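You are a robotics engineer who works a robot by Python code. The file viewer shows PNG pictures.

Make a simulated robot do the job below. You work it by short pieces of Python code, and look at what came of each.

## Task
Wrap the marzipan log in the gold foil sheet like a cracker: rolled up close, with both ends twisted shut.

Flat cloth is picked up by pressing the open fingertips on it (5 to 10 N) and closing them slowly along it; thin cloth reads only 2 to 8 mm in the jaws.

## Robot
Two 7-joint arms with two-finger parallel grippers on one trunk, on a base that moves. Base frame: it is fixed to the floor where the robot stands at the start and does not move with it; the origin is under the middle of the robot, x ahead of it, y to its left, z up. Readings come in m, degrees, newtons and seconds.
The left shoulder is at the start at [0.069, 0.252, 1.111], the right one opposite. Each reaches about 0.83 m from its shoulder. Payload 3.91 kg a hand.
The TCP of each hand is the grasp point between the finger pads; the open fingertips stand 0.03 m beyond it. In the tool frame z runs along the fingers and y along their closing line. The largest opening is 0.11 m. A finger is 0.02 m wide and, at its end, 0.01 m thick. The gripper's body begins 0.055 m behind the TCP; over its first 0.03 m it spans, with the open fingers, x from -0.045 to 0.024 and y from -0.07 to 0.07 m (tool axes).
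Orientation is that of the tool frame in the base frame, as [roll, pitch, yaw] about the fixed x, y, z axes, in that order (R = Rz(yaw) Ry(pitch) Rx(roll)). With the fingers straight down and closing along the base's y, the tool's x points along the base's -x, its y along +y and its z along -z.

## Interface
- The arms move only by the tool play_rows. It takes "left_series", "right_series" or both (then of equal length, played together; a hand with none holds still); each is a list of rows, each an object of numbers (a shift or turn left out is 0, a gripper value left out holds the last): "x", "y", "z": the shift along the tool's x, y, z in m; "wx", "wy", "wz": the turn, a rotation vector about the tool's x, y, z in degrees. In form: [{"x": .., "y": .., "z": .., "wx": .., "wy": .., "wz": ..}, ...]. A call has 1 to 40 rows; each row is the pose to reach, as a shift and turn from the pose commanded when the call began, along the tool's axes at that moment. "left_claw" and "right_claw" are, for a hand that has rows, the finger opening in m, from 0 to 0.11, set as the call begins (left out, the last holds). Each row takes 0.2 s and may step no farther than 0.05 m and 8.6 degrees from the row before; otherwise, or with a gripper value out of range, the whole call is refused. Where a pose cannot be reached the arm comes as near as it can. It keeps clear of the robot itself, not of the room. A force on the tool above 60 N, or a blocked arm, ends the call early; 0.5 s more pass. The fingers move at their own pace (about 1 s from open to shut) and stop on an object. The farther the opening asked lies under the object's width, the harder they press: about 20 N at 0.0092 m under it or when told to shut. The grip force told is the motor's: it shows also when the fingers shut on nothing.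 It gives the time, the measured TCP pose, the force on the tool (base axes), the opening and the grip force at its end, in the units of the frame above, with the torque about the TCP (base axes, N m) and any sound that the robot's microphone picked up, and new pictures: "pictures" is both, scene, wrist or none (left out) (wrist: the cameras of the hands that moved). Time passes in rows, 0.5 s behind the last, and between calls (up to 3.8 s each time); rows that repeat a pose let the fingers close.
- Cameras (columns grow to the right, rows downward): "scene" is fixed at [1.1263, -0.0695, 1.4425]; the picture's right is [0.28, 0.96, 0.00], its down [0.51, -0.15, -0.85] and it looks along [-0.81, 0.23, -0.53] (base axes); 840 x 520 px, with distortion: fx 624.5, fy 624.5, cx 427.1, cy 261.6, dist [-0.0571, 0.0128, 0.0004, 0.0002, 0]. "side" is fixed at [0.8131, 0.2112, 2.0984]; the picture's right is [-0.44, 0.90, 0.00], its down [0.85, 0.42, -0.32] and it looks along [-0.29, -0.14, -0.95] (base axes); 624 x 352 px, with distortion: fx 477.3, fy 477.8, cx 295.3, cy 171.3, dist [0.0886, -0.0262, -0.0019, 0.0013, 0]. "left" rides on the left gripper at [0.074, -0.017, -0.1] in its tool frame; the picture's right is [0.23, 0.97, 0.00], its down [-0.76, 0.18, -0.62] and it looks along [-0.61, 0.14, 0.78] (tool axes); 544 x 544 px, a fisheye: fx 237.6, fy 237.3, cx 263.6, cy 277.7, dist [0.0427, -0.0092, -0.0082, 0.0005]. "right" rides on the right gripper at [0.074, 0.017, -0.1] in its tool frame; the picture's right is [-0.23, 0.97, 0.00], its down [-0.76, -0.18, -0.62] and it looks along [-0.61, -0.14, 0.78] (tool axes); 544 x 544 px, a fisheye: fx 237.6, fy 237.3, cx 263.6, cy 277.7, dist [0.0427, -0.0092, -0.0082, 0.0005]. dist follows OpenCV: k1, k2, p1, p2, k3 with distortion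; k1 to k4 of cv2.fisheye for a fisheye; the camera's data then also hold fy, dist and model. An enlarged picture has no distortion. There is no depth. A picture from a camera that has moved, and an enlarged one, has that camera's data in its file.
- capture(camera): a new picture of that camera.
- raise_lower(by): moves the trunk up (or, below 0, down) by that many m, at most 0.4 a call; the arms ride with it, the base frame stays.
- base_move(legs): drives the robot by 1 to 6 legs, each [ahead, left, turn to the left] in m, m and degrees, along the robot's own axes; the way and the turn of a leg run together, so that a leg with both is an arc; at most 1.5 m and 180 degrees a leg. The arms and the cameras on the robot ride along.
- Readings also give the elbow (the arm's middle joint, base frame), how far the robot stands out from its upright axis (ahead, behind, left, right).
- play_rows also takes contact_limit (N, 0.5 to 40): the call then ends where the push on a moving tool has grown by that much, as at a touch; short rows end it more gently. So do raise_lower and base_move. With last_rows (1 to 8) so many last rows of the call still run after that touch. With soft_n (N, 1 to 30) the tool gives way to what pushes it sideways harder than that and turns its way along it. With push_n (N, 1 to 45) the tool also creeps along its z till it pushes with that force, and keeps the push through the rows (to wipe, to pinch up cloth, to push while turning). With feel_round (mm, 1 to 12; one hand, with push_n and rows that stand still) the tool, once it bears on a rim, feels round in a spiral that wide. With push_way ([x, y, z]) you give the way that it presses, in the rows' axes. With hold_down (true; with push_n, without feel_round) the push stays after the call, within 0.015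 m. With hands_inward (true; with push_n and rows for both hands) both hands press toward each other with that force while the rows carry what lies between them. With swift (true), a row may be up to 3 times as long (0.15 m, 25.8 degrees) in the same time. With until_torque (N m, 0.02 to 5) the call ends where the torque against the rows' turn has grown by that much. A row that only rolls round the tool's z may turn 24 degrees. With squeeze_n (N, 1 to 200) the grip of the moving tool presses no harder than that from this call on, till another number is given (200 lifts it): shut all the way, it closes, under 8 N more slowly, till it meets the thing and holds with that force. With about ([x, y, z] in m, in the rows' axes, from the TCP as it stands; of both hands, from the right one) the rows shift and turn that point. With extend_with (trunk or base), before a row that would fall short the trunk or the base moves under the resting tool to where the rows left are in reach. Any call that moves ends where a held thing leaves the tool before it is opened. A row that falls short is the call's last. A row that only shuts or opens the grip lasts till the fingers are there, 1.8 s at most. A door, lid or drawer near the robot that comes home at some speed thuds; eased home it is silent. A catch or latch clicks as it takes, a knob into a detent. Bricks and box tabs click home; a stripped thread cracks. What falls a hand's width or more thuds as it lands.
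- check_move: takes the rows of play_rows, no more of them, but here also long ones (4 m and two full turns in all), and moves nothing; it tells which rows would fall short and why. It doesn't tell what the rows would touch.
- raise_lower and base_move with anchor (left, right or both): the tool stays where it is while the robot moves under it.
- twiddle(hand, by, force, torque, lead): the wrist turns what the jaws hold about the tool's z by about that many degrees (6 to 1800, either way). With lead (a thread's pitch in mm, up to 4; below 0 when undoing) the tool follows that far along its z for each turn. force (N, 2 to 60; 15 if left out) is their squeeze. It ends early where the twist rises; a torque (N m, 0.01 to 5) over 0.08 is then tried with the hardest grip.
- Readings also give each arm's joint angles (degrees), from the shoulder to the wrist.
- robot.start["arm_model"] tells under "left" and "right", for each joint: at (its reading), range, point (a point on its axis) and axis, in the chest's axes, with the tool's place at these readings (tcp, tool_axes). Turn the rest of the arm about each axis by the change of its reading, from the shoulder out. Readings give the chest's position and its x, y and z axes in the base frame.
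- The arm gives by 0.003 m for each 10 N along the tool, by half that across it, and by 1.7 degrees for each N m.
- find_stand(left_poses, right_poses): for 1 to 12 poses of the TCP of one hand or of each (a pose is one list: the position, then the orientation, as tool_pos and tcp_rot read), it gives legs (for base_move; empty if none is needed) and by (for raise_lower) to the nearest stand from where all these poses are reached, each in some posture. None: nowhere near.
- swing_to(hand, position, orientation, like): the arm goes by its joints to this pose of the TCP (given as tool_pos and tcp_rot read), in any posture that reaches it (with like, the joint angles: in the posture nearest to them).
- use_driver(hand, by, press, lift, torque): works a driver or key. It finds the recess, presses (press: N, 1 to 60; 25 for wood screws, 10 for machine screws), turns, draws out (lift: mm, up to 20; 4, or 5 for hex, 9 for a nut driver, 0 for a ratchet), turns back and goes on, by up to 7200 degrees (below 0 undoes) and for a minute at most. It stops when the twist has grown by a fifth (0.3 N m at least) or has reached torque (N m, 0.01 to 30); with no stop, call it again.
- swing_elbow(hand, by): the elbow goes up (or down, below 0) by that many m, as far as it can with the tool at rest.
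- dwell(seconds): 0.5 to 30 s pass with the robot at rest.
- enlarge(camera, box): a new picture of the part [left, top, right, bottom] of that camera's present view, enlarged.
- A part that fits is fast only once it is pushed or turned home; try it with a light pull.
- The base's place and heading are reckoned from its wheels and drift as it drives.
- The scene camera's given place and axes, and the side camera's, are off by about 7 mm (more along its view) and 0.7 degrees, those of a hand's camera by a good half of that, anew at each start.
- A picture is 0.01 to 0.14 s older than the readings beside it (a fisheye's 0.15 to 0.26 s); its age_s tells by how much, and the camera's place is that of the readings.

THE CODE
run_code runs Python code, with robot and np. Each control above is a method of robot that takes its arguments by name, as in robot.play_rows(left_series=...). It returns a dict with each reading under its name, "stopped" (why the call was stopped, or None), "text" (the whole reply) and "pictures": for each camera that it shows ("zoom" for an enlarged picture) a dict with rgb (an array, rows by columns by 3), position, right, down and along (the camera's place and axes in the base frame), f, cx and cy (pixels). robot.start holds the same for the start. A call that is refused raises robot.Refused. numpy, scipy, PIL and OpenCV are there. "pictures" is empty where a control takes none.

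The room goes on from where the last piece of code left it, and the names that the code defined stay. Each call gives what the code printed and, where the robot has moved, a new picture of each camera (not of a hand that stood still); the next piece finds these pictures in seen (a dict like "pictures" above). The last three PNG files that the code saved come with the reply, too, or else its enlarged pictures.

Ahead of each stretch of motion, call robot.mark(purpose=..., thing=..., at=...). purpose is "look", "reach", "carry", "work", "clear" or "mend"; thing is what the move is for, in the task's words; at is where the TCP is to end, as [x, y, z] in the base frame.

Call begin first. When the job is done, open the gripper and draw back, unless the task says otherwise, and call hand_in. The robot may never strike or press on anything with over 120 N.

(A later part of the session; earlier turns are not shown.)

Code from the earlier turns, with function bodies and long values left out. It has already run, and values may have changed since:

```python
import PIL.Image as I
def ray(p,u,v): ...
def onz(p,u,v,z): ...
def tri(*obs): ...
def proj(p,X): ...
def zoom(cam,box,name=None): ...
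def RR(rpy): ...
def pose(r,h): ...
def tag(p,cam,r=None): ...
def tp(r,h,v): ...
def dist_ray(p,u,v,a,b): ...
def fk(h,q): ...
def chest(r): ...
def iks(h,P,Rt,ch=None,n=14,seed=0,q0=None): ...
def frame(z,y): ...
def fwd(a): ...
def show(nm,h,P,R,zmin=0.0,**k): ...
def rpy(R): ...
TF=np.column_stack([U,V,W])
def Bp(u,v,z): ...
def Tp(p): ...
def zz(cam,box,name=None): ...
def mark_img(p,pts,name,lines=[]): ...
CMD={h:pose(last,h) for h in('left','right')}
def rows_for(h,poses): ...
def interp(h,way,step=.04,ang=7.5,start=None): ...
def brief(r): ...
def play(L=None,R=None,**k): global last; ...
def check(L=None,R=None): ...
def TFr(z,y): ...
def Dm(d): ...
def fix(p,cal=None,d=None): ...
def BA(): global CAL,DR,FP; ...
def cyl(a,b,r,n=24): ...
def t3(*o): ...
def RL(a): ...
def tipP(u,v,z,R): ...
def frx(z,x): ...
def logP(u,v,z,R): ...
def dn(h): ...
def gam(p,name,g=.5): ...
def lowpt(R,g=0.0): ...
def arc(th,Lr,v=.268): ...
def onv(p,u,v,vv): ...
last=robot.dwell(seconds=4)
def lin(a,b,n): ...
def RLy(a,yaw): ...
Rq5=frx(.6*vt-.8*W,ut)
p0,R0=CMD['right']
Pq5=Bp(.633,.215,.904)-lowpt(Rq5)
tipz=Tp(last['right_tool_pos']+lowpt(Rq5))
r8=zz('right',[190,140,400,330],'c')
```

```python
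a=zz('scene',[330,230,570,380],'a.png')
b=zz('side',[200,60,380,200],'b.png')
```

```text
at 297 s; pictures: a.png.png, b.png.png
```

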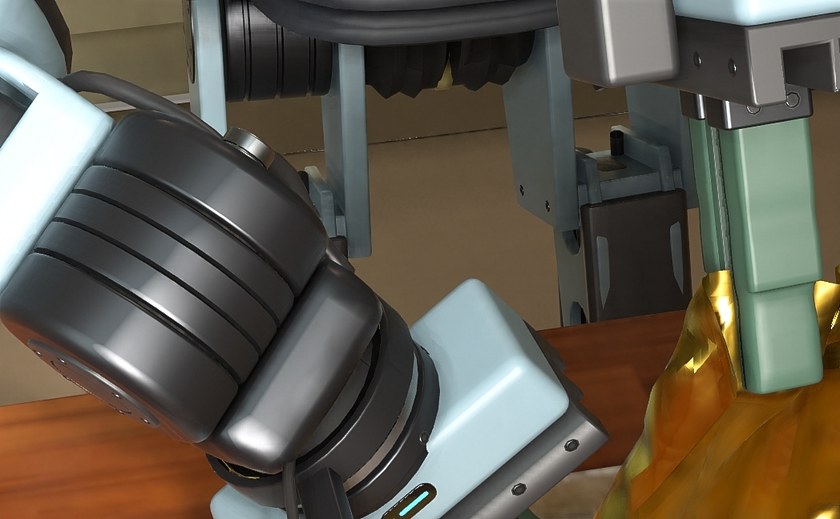

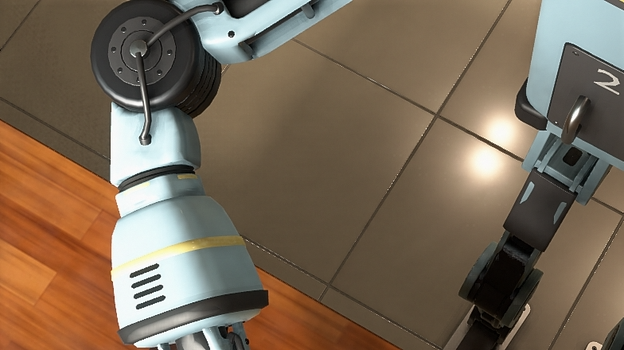

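```python
s=robot.capture(camera='scene')['pictures']['scene']
I.fromarray(s['rgb']).save('s.png')
s=tag(s,'scene')
c=proj(fix(s),Bp(.662,.228,.906)); print(c)
c=np.array(c).ravel()
a=zz('scene',[int(c[0]-110),int(c[1]-90),int(c[0]+110),int(c[1]+50)],'a')
r_=robot.capture(camera='right')['pictures']['right']
I.fromarray(r_['rgb']).save('r.png')
brief(last)
```

```text
[510.1696 425.6902]
t 296.4 stopped None
left uvz [0.69   0.2456 1.0899] z [ 0.42  0.03 -0.9 ] y [0.9  0.07 0.43] F [-0.4 -0.  -3. ] M [-0.    0.03 -0.01] gap 0.0015 20.3 q [98.1, -3.1, -81.7, 69.4, 59.4, -90.3, -15.1]
right uvz [0.6438 0.207  0.9323] z [-0.02  0.62 -0.78] y [ 0.07 -0.78 -0.62] F [11.1  0.5 39.9] M [ 0.46 -0.04 -0.22] gap 0.0 14.2 q [83.9, 37.3, -91.0, 83.6, -69.5, 52.3, 28.3]
  > right_still pressing with: 40
  > left joints allow a turn about the tool's z of: [160.0, -210.0]
at 297 s; pictures: s.png, a.png, r.png
```

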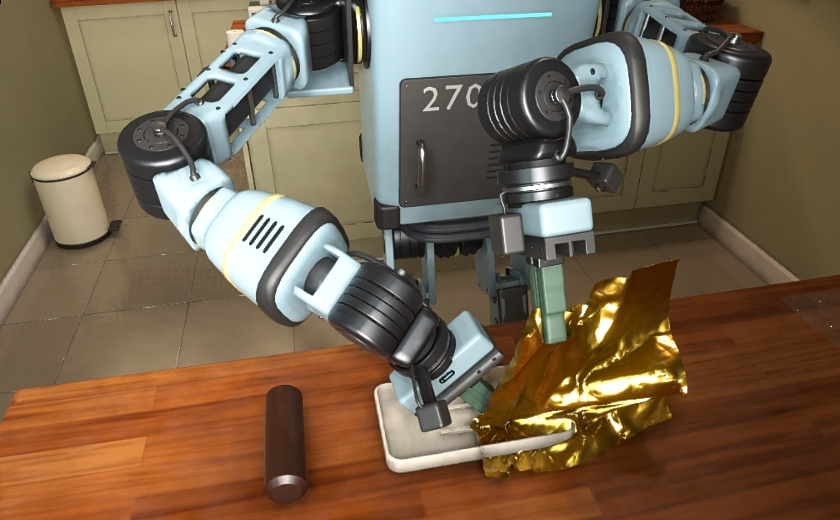

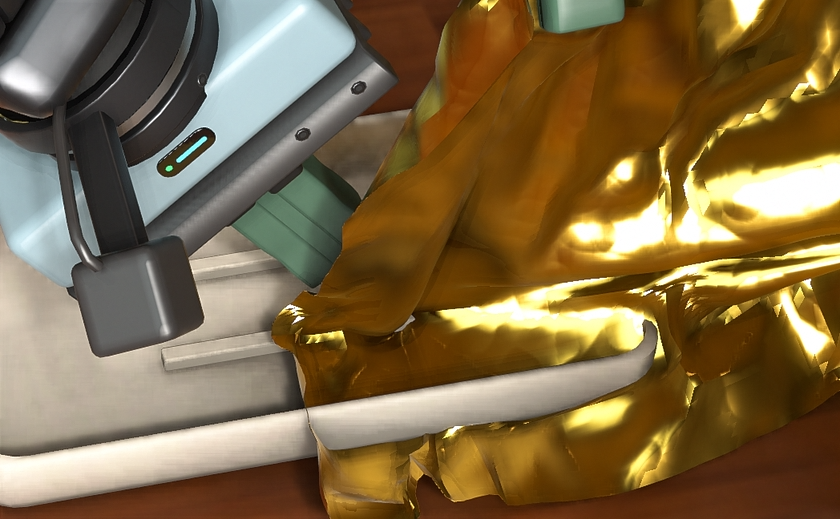

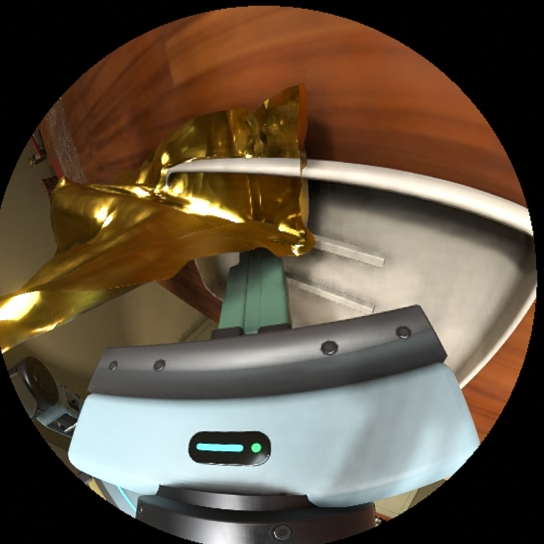

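```python
a=zz('scene',[460,385,560,447],'a'); gam(a,'a',.7)
b=zz('right',[190,150,340,300],'b'); gam(b,'b',.6)
c=zz('left',[130,150,400,420],'c'); gam(c,'c',.6)
```

```text
at 297 s; pictures: a.png, b.png, c.png
```

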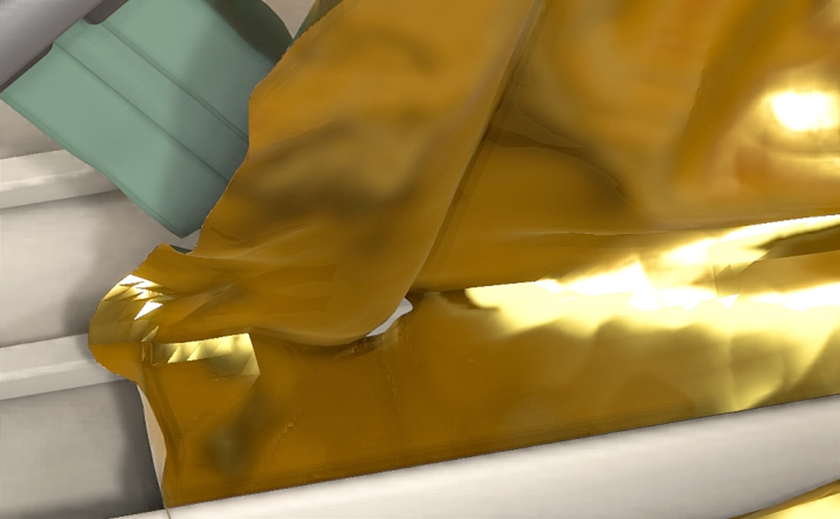

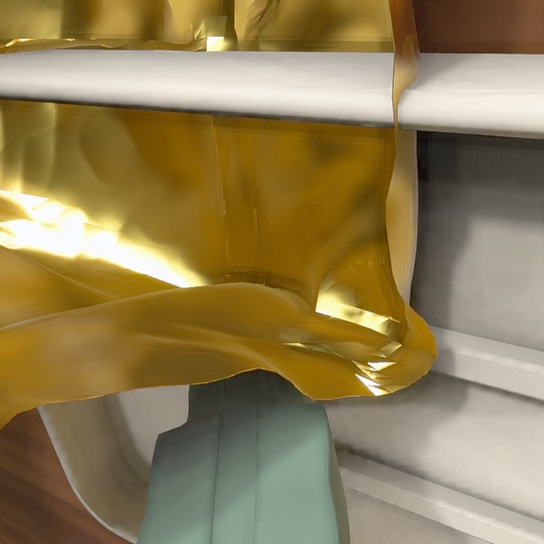

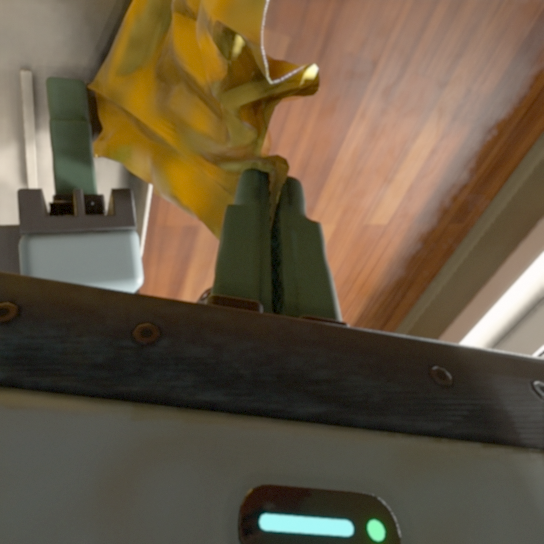

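```python
robot.mark(purpose='mend',thing='tray that the gold foil is caught in',at=list(map(float,tipP(.681,.152,.909,Rq5)[0])))
pl,Rl_=CMD['left']; print(Tp(pl), Tp(CMD['right'][0]))
pr,Rr=pose(last,'right')
CMD['right']=(pr,Rr)
Lw=interp('left',[(pl+np.array([0,0,-.006]),Rl_)])
t0=tp(last,'right',[0,0,.03]); print(t0)
Rw=interp('right',[tipP(.643,.205,.922,Rq5)+(.012,),tipP(.655,.175,.93,Rq5),tipP(.680,.154,.922,Rq5),tipP(.680,.152,.915,Rq5)])
r=play(L=Lw,R=Rw)
b=zz('right',[150,120,400,370],'b'); gam(b,'b',.7)
```

```text
[0.6878 0.2441 1.0854] [0.6344 0.2041 0.9326]
[0.6603 0.1688 0.9089]
t 298.2 stopped None
left uvz [0.6897 0.2424 1.0802] z [ 0.42  0.02 -0.91] y [0.91 0.07 0.42] F [ -1.4  -6.5 -11.6] M [-0.26  0.18 -0.06] gap 0.0016 20.3 q [97.2, -3.1, -81.9, 69.6, 59.2, -89.3, -15.0]
right uvz [0.6748 0.1383 0.9337] z [-0.07  0.59 -0.8 ] y [ 0.08 -0.8  -0.6 ] F [ 0.3  8.6 26.2] M [ 0.54 -0.08  0.13] gap 0.0 13.8 q [84.0, 37.8, -88.2, 70.6, -63.7, 63.7, 15.0]
  > left joints allow a turn about the tool's z of: [160.0, -210.0]
  > right joints allow a turn about the tool's z of: [180.0, -190.0]
at 298 s; pictures: scene, right, left, side, b.png
```

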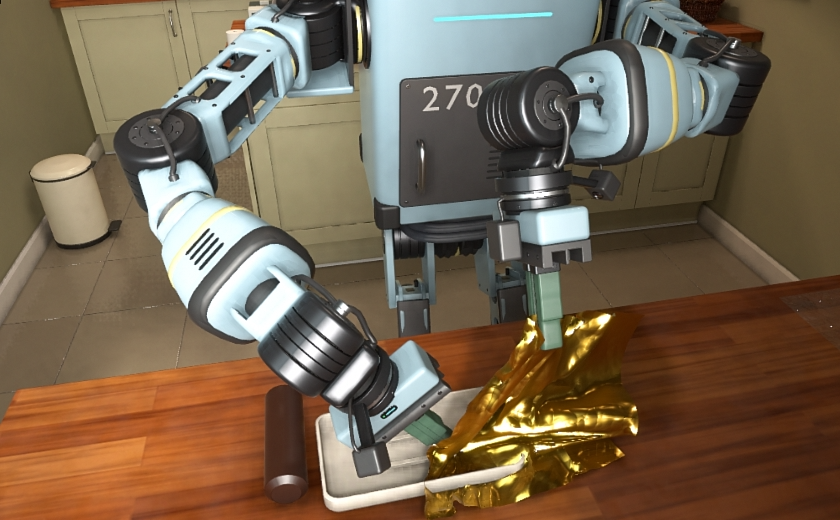

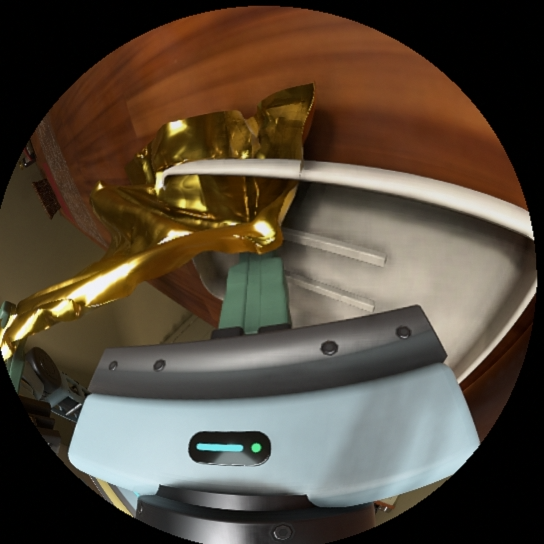

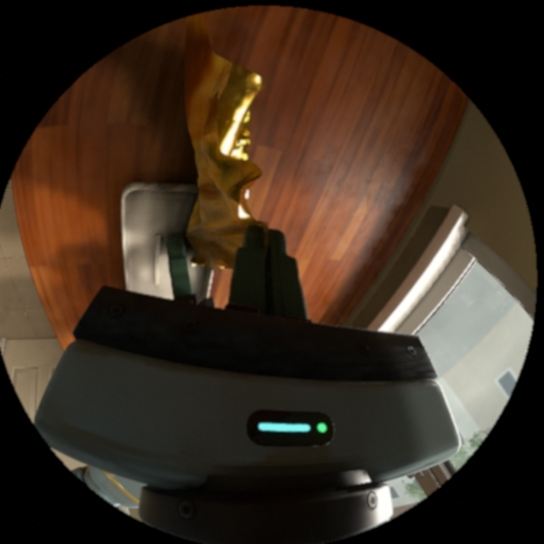

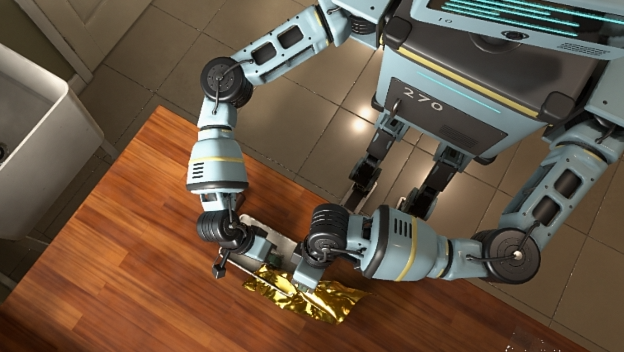

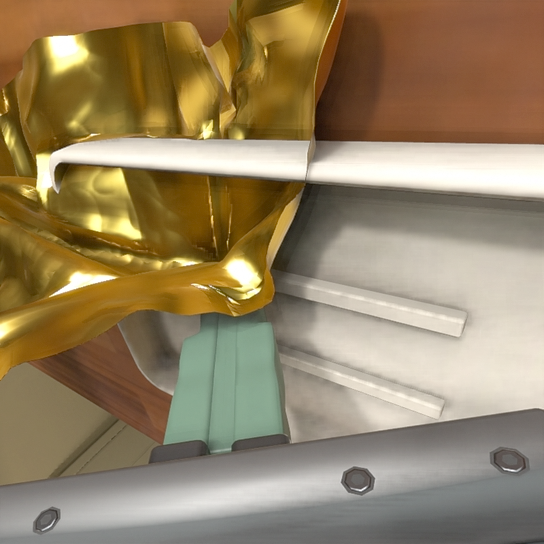

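```python
def play(L=None,R=None,**k):
    global last
    n=max(len(L or []),len(R or []));a={}
    for h,P in(('left',L),('right',R)):
        if P:
            P=P+[P[-1]]*(n-len(P));a[h+'_series']=rows_for(h,P)
    r=robot.play_rows(**a,**k);last=r
    for h,P in(('left',L),('right',R)):
        if P:
            F=np.array(r[h+'_contact_force']);p,Rm=pose(r,h)
            if r['stopped'] or 'soft_n' in k: CMD[h]=(p,Rm)
            elif 'push_n' in k: CMD[h]=(p-F*.00042,P[-1][1])
            elif np.linalg.norm(p-P[-1][0])>.006+.0008*np.linalg.norm(F): CMD[h]=(p,Rm); print('RESET',h)
            else: CMD[h]=P[-1]
    brief(r);return r
def Rq(a): 
    a=np.radians(a); return TFr([0,np.sin(a),-np.cos(a)],[0,-np.cos(a),-np.sin(a)])
print(np.round(TF.T@Rq5,2), np.round(TF.T@Rq(22),2))
print(Tp(CMD['left'][0]))
sc=tag(seen['scene'],'scene')
a=zz('scene',[300,370,540,520],'a')
for nm,(x,y) in dict(fr=(335,497),nr=(318,418)).items(): print(nm,Tp(onz(fix(sc),x,y,.92)))
```

```text
[[ 1.    0.07 -0.05]
 [ 0.09 -0.8   0.6 ]
 [-0.   -0.6  -0.8 ]] [[ 1.   -0.   -0.  ]
 [-0.   -0.93  0.37]
 [ 0.   -0.37 -0.93]]
[0.6878 0.2441 1.0794]
fr [0.7249 0.0256 0.92  ]
nr [0.6165 0.017  0.92  ]
at 298 s; pictures: a.png
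```

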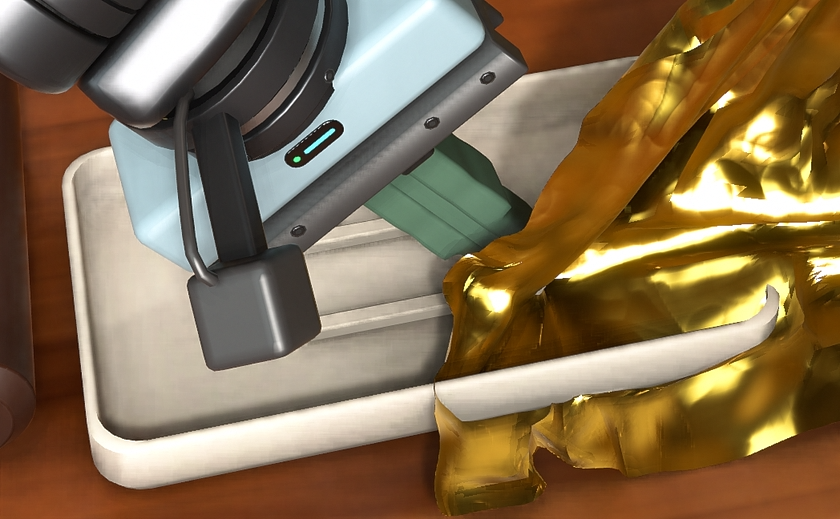

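```python
CMD['right']=(Bp(.675,.1335,.9215),Rq5)
robot.mark(purpose='mend',thing='tray, back to its place',at=list(map(float,tipP(.728,.131,.925,Rq(22))[0])))
Rw=interp('right',[(Bp(.693,.178,.9235),Rq5,.012),(Bp(.693,.174,.937),Rq5,.008),(Bp(.693,.160,.955),Rq5,.012),tipP(.712,.145,.932,Rq(28)),tipP(.728,.131,.925,Rq(22))])
r=play(R=Rw)
b=zz('right',[150,120,400,370],'b'); gam(b,'b',.7)
a=zz('scene',[330,370,570,520],'a')
```

```text
t 301.3 stopped None
left uvz [0.6928 0.2465 1.0839] z [ 0.42  0.03 -0.91] y [0.9  0.07 0.42] F [-0.3  0.7 -0.9] M [-0.    0.02  0.04] gap 0.0015 20.0 q [97.7, -3.0, -81.9, 69.7, 58.9, -90.0, -14.8]
right uvz [0.7268 0.1206 0.9493] z [-0.03  0.34 -0.94] y [ 0.01 -0.94 -0.34] F [-0.6 -0.6 -0.4] M [ 0.01  0.01 -0.01] gap 0.0 15.4 q [92.4, 29.3, -94.3, 59.6, -73.4, 70.1, 24.8]
  > right joints allow a turn about the tool's z of: [150.0, -190.0]
at 301 s; pictures: scene, right, left, side, b.png, a.png
```

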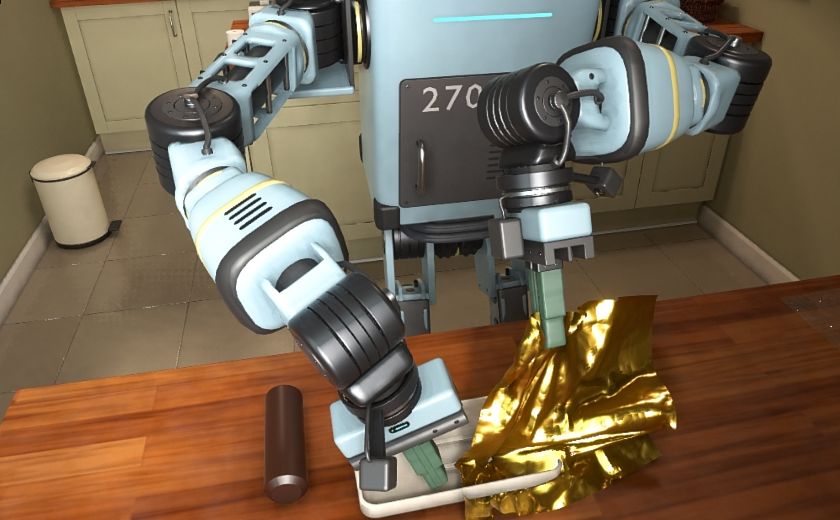

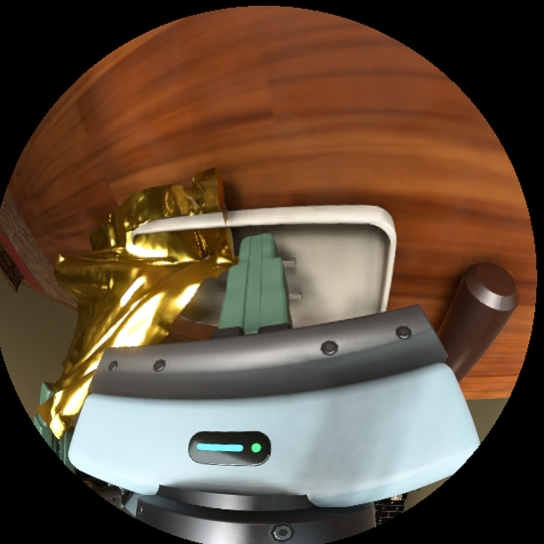

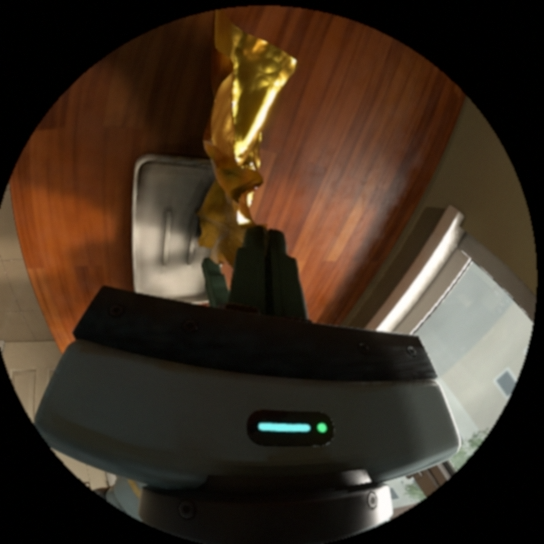

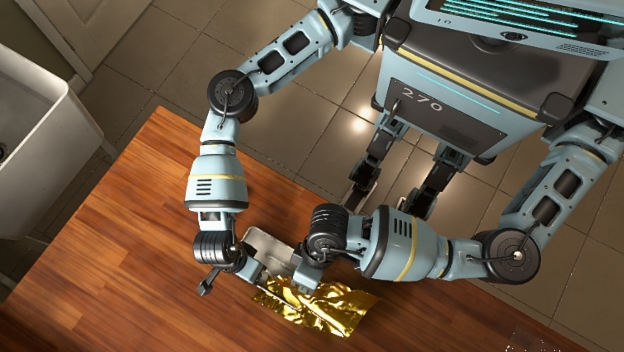

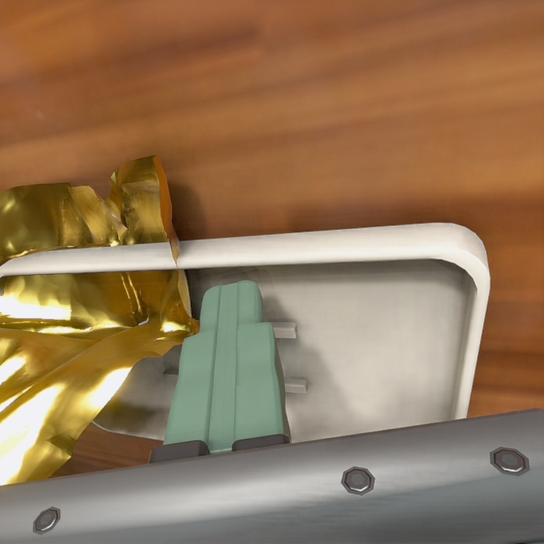

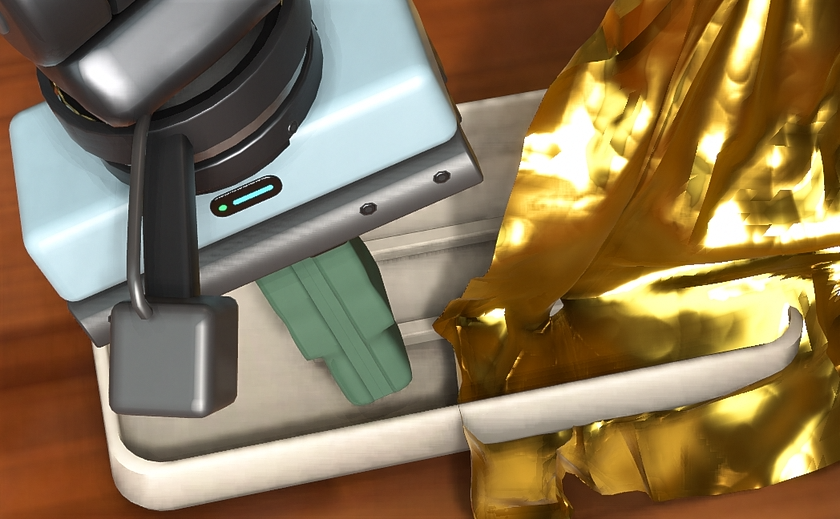

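```python
for h in('left','right'): CMD[h]=pose(last,h)
A=fix(a);Bz=fix(b)
print('hook',Tp(onz(A,556,306,.909)))
print('far rail',Tp(onz(A,420,328,.909)),'near rail',Tp(onz(A,380,245,.909)),Tp(onz(A,490,227,.909)))
print('far rim',Tp(onz(A,200,463,.92)),Tp(onz(A,740,358,.92)),'near rim',Tp(onz(A,500,98,.92)))
print('right cam far rim',Tp(onz(Bz,200,252,.92)),Tp(onz(Bz,400,236,.92)),'rail end',Tp(onz(Bz,294,328,.909)))
print('edge at rail',Tp(onz(A,440,328,.912)))
print('tips',Tp(tp(last,'right',[0,0,.03])),Tp(tp(last,'left',[0,0,.03])))
```

```text
hook [0.7046 0.1909 0.909 ]
far rail [0.7035 0.1476 0.909 ] near rail [0.6691 0.1431 0.909 ] [0.6696 0.1795 0.909 ]
far rim [0.7439 0.0731 0.92  ] [0.7434 0.2352 0.92  ] near rim [0.6254 0.1951 0.92  ]
right cam far rim [0.749  0.1408 0.92  ] [0.7513 0.0757 0.92  ] rail end [0.7075 0.1155 0.909 ]
edge at rail [0.7072 0.153  0.912 ]
tips [0.7259 0.1309 0.9211] [0.7054 0.2475 1.0567]
at 301 s; pictures: none, as the robot has not moved
```

```python
HK=np.array([.708,.193,.907])
def sph(r_,el,az):  # az: degrees left of straight back
    el,az=np.radians([el,az]); return HK+r_*np.array([-np.cos(el)*np.cos(az),np.cos(el)*np.sin(az),np.sin(el)])
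way=[]
for r_,el,az,pit,yw in[(.158,66,60,62,2),(.158,52,38,56,-2),(.159,38,29,49,-6),(.160,25,26,43,-9),(.162,14,25,38,-12)]:
    q=sph(r_,el,az);print(np.round(q,3));way.append(tipP(*q,RLy(pit,yw))+(.022,))
Lw=interp('left',way);print(len(Lw))
check(L=Lw)
```

```text
[0.676 0.249 1.051]
[0.631 0.253 1.032]
[0.598 0.254 1.005]
[0.578 0.257 0.975]
[0.566 0.259 0.946]
12
every row is in reach
at 301 s; pictures: scene, side
```

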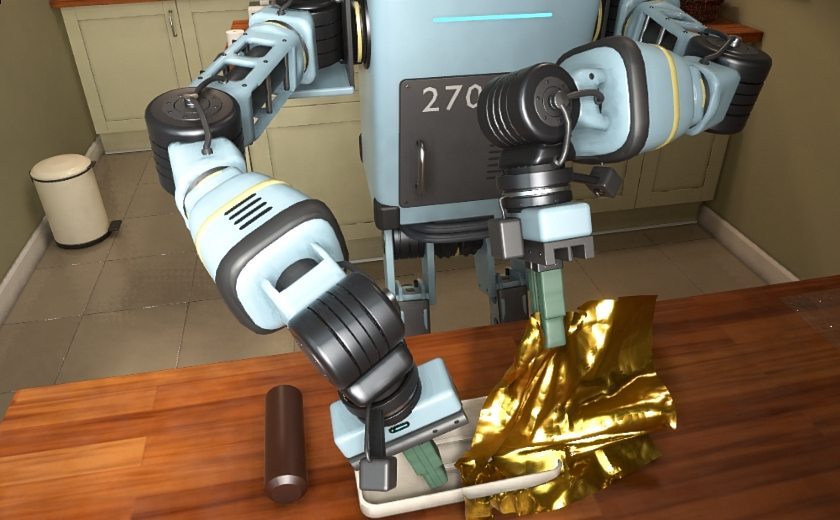

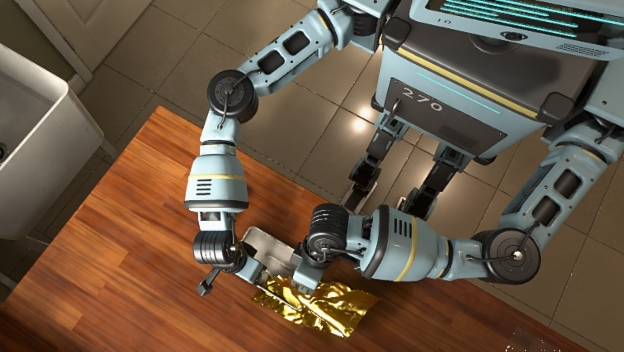

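```python
robot.mark(purpose='mend',thing='gold foil, caught on the tray rail',at=list(map(float,Lw[-1][0])))
Rw=[tipP(.725,.126,.912,Rq(21)),tipP(.725,.126,.904,Rq(21)),tipP(.725,.126,.897,Rq(21))]
r=play(L=[CMD['left']]*2+Lw,R=Rw)
b=zz('right',[90,140,320,370],'b'); gam(b,'b',.7)
a=zz('scene',[420,350,660,520],'a')
```

```text
t 304.6 stopped None
left uvz [0.5409 0.2632 0.9613] z [ 0.77 -0.16 -0.61] y [ 0.6  -0.13  0.79] F [ 2.7 -0.8  0.1] M [-0.03  0.03  0.02] gap 0.0015 20.4 q [86.5, 7.6, -107.6, 114.2, 16.7, -90.3, 14.2]
right uvz [0.7257 0.1147 0.9348] z [ 0.    0.36 -0.93] y [ 0.   -0.93 -0.36] F [-3.2 -2.9 19.7] M [-0.1   0.13  0.04] gap 0.0 15.0 q [90.5, 30.5, -94.1, 60.3, -74.1, 67.1, 24.5]
  > left joints allow a turn about the tool's z of: [120.0, -210.0]
  > right joints allow a turn about the tool's z of: [150.0, -190.0]
at 305 s; pictures: scene, right, left, side, b.png, a.png
```

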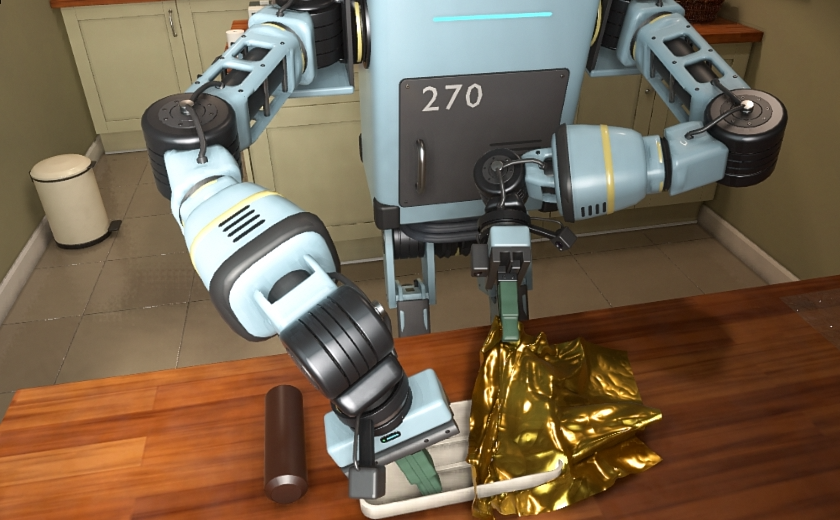

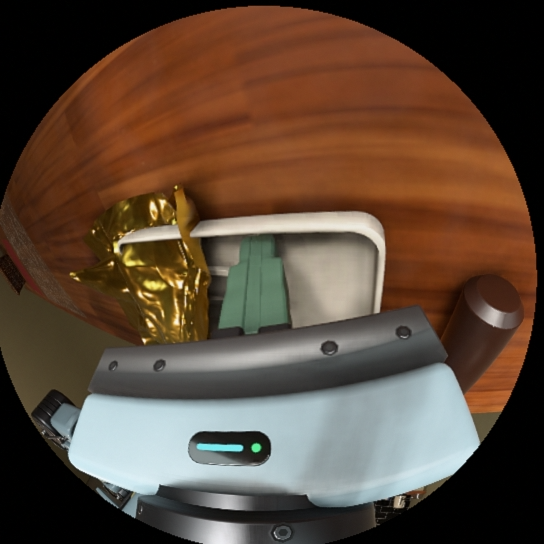

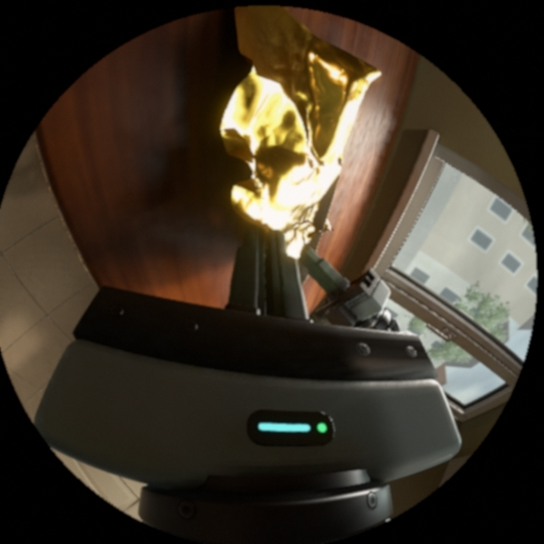

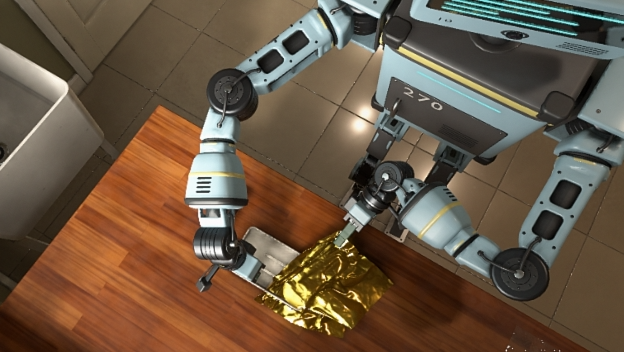

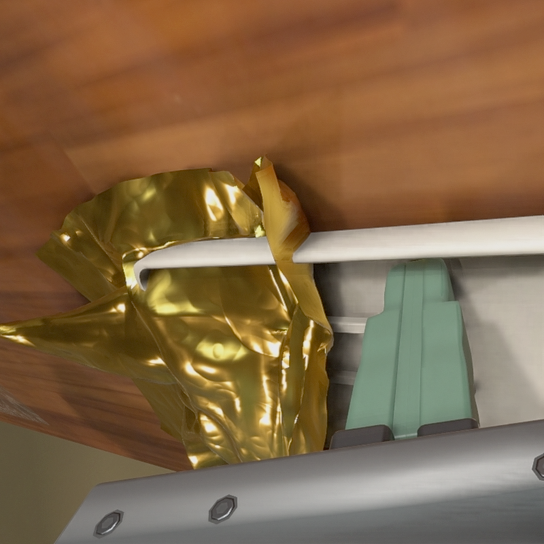

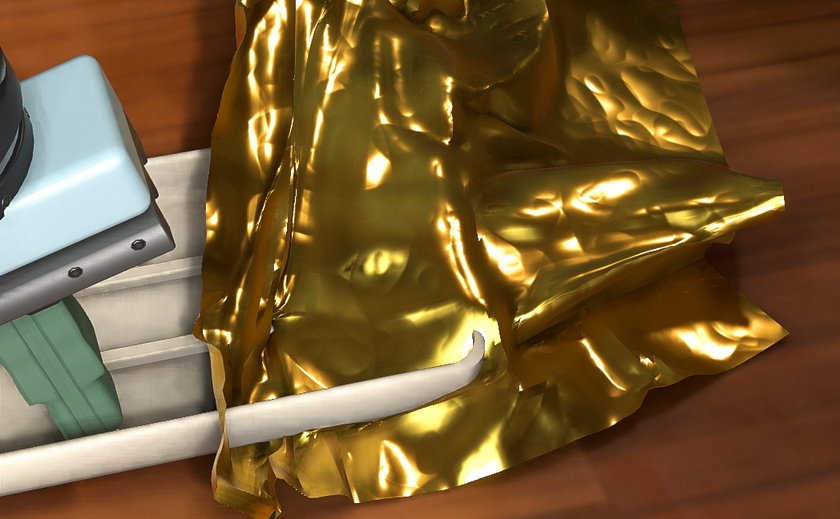

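```python
print(t3((a,197,333),(b,333,338)))
A=fix(a);print('hook',Tp(onz(A,275,327,.909)))
a=zz('scene',[455,425,530,472],'a');gam(a,'a',.65)
b=zz('right',[160,220,250,310],'b'); gam(b,'b',.6)
sd=tag(seen['side'],'side');c=np.array(proj(fix(sd),Bp(.69,.23,.91))).ravel()
c_=zz('side',[int(c[0]-55),int(c[1]-31),int(c[0]+55),int(c[1]+31)],'c');gam(c_,'c',.65)
```

```text
(array([0.712 , 0.1631, 0.9227]), [0.0001, 0.0001])
hook [0.7046 0.1942 0.909 ]
at 305 s; pictures: a.png, b.png, c.png
```

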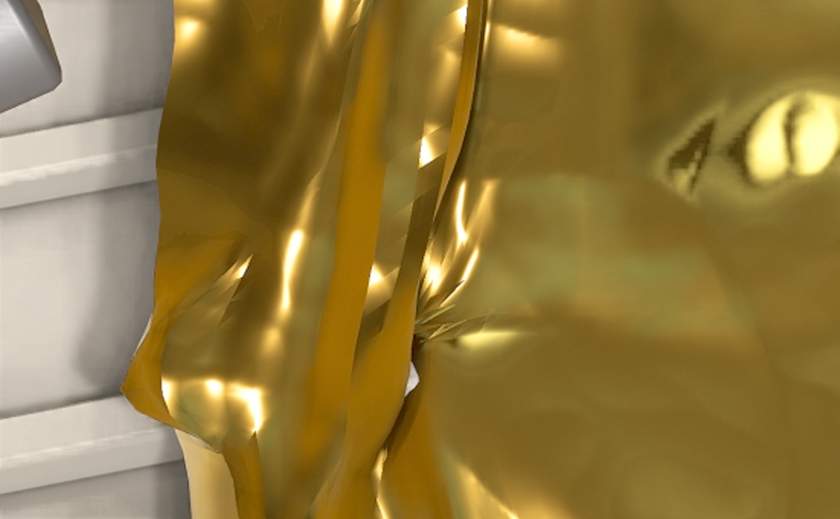

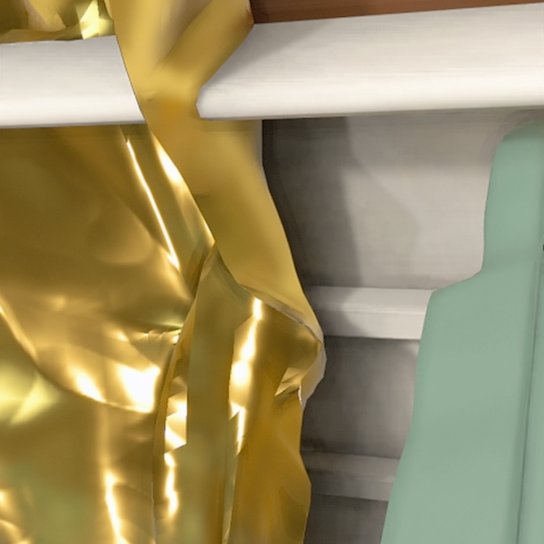

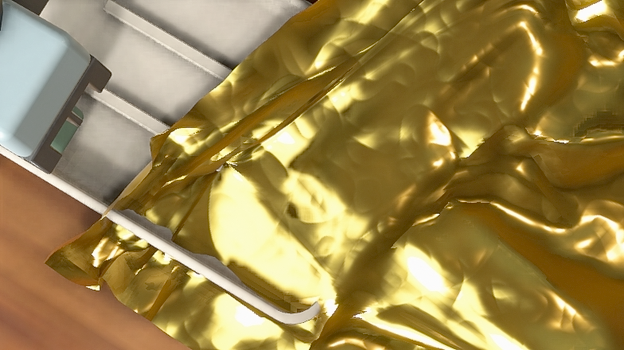

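```python
way=[]
for r_,el,az,pit,yw in[(.165,12,33,38,-16),(.168,11,41,38,-20),(.170,11,47,38,-23)]:
    q=sph(r_,el,az);print(np.round(q,3));way.append(tipP(*q,RLy(pit,yw))+(.008,))
Lw=interp('left',way)
robot.mark(purpose='mend',thing='gold foil, caught on the tray rail',at=list(map(float,Lw[-1][0])))
r=play(L=[CMD['left']]+Lw,R=[tipP(.726,.126,.891,Rq(21))])
def look():
    global a,b,c_
    a=zz('scene',[450,410,570,485],'a');gam(a,'a',.7)
    b=zz('right',[110,190,260,340],'b'); gam(b,'b',.6)
    sd=tag(seen['side'],'side');c=np.array(proj(fix(sd),Bp(.68,.27,.91))).ravel()
    c_=zz('side',[int(c[0]-85),int(c[1]-48),int(c[0]+85),int(c[1]+48)],'c');gam(c_,'c',.65)
look()
```

```text
[0.573 0.281 0.941]
[0.584 0.301 0.939]
[0.594 0.315 0.939]
t 307.7 stopped None
left uvz [0.5697 0.3213 0.9575] z [ 0.73 -0.32 -0.61] y [ 0.56 -0.24  0.79] F [ 4.8 -3.9 -1. ] M [-0.08 -0.05 -0.02] gap 0.0015 19.9 q [91.1, 22.6, -112.1, 119.6, 12.5, -71.0, 7.6]
right uvz [0.7259 0.1148 0.9347] z [ 0.    0.36 -0.93] y [-0.   -0.93 -0.36] F [-6.9 -3.5 30.4] M [-0.01  0.21  0.11] gap 0.0 14.1 q [90.5, 30.3, -93.9, 59.8, -73.9, 67.2, 24.2]
  > left joints allow a turn about the tool's z of: [220.0, -250.0]
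  > right joints allow a turn about the tool's z of: [150.0, -190.0]
at 308 s; pictures: scene, left, side, a.png, b.png, c.png
```

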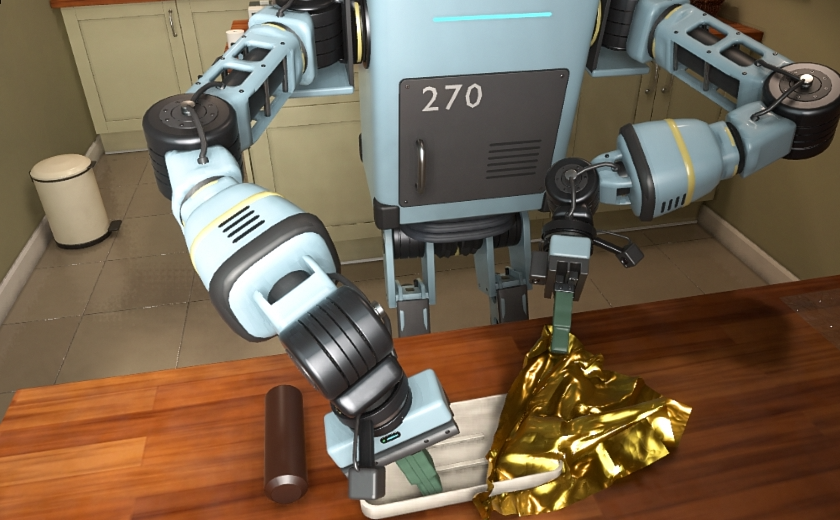

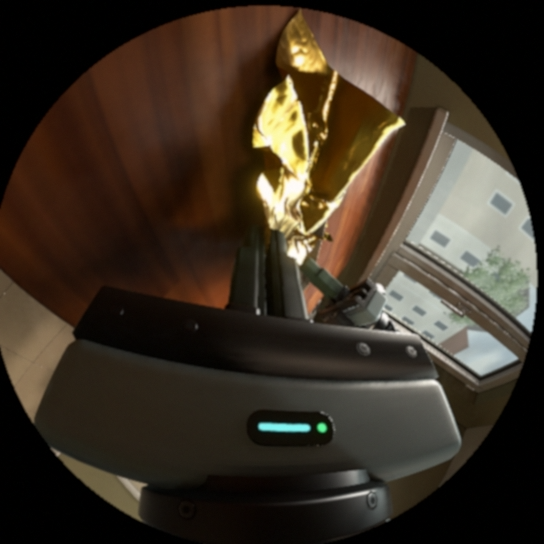

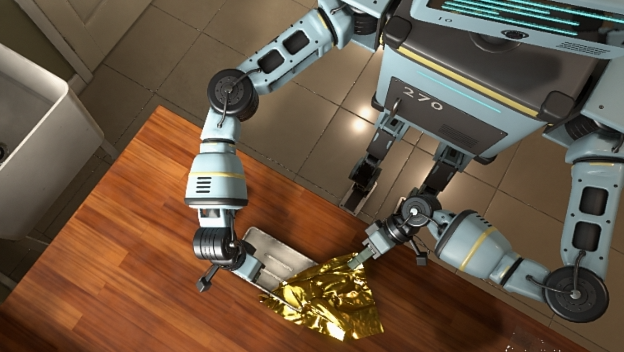

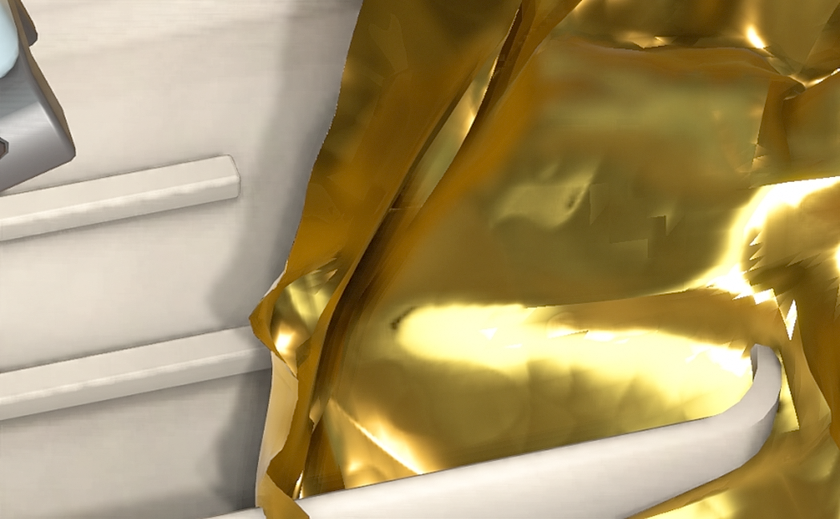

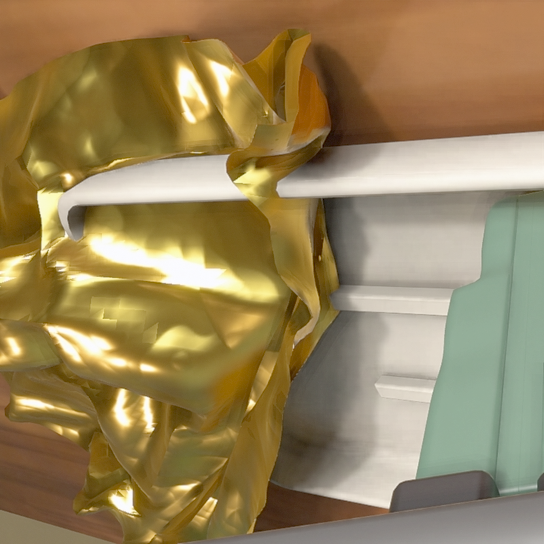

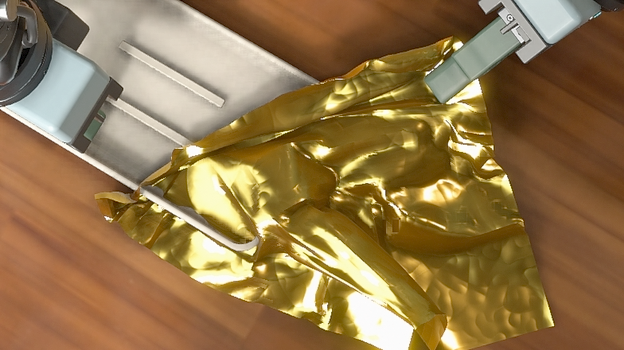

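```python
a=zz('scene',[520,440,610,496],'a');gam(a,'a',.7)
b=zz('right',[100,205,175,280],'b'); gam(b,'b',.7)
sd=tag(seen['side'],'side');c=np.array(proj(fix(sd),Bp(.735,.235,.915))).ravel()
c_=zz('side',[int(c[0]-36),int(c[1]-20),int(c[0]+36),int(c[1]+20)],'c');gam(c_,'c',.9)
```

```text
at 308 s; pictures: a.png, b.png, c.png
```

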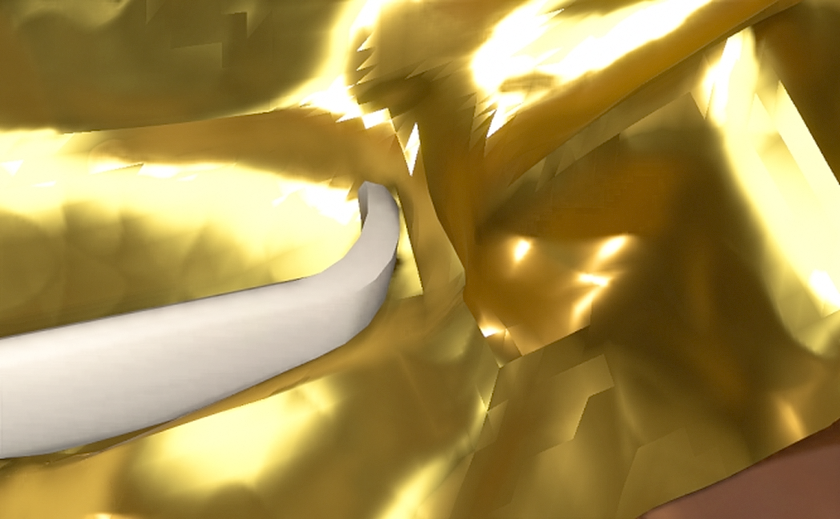

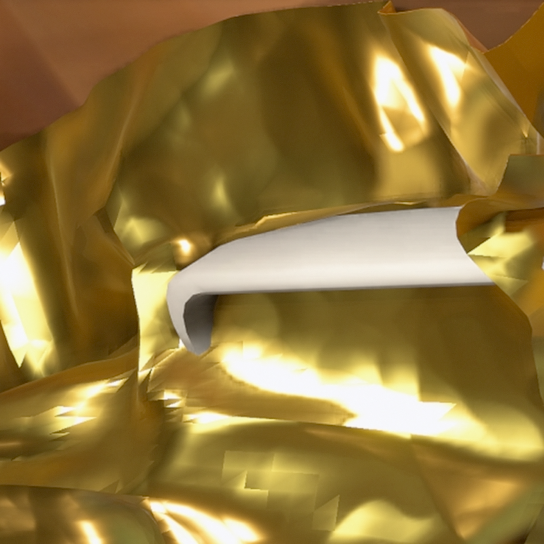

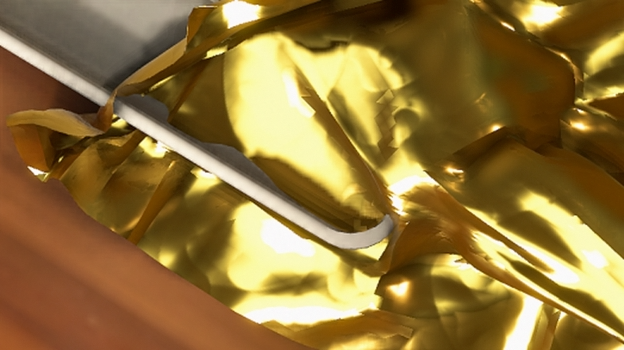

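```python
way=[tipP(.607,.338,.945,RLy(38,-27))+(.008,),tipP(.622,.350,.965,RLy(40,-29))+(.008,)]
Lw=interp('left',way)
robot.mark(purpose='mend',thing='gold foil, caught on the tray wall',at=list(map(float,Lw[-1][0])))
r=play(L=Lw)
look()
```

```text
t 309.8 stopped None
left uvz [0.6006 0.3564 0.9842] z [ 0.67 -0.38 -0.64] y [ 0.56 -0.31  0.77] F [ 5.3 -6.4 -2.5] M [-0.09 -0.04 -0.02] gap 0.0015 20.2 q [98.1, 31.1, -112.5, 119.9, 19.9, -56.9, -1.1]
right uvz [0.7259 0.117  0.9346] z [-0.    0.36 -0.93] y [ 0.   -0.93 -0.36] F [-5.8 -0.1 28.4] M [0.04 0.19 0.13] gap 0.0 14.5 q [90.4, 30.1, -93.8, 59.7, -73.8, 67.1, 23.9]
  > left joints allow a turn about the tool's z of: [210.0, -260.0]
at 310 s; pictures: scene, left, side, a.png, b.png, c.png
```

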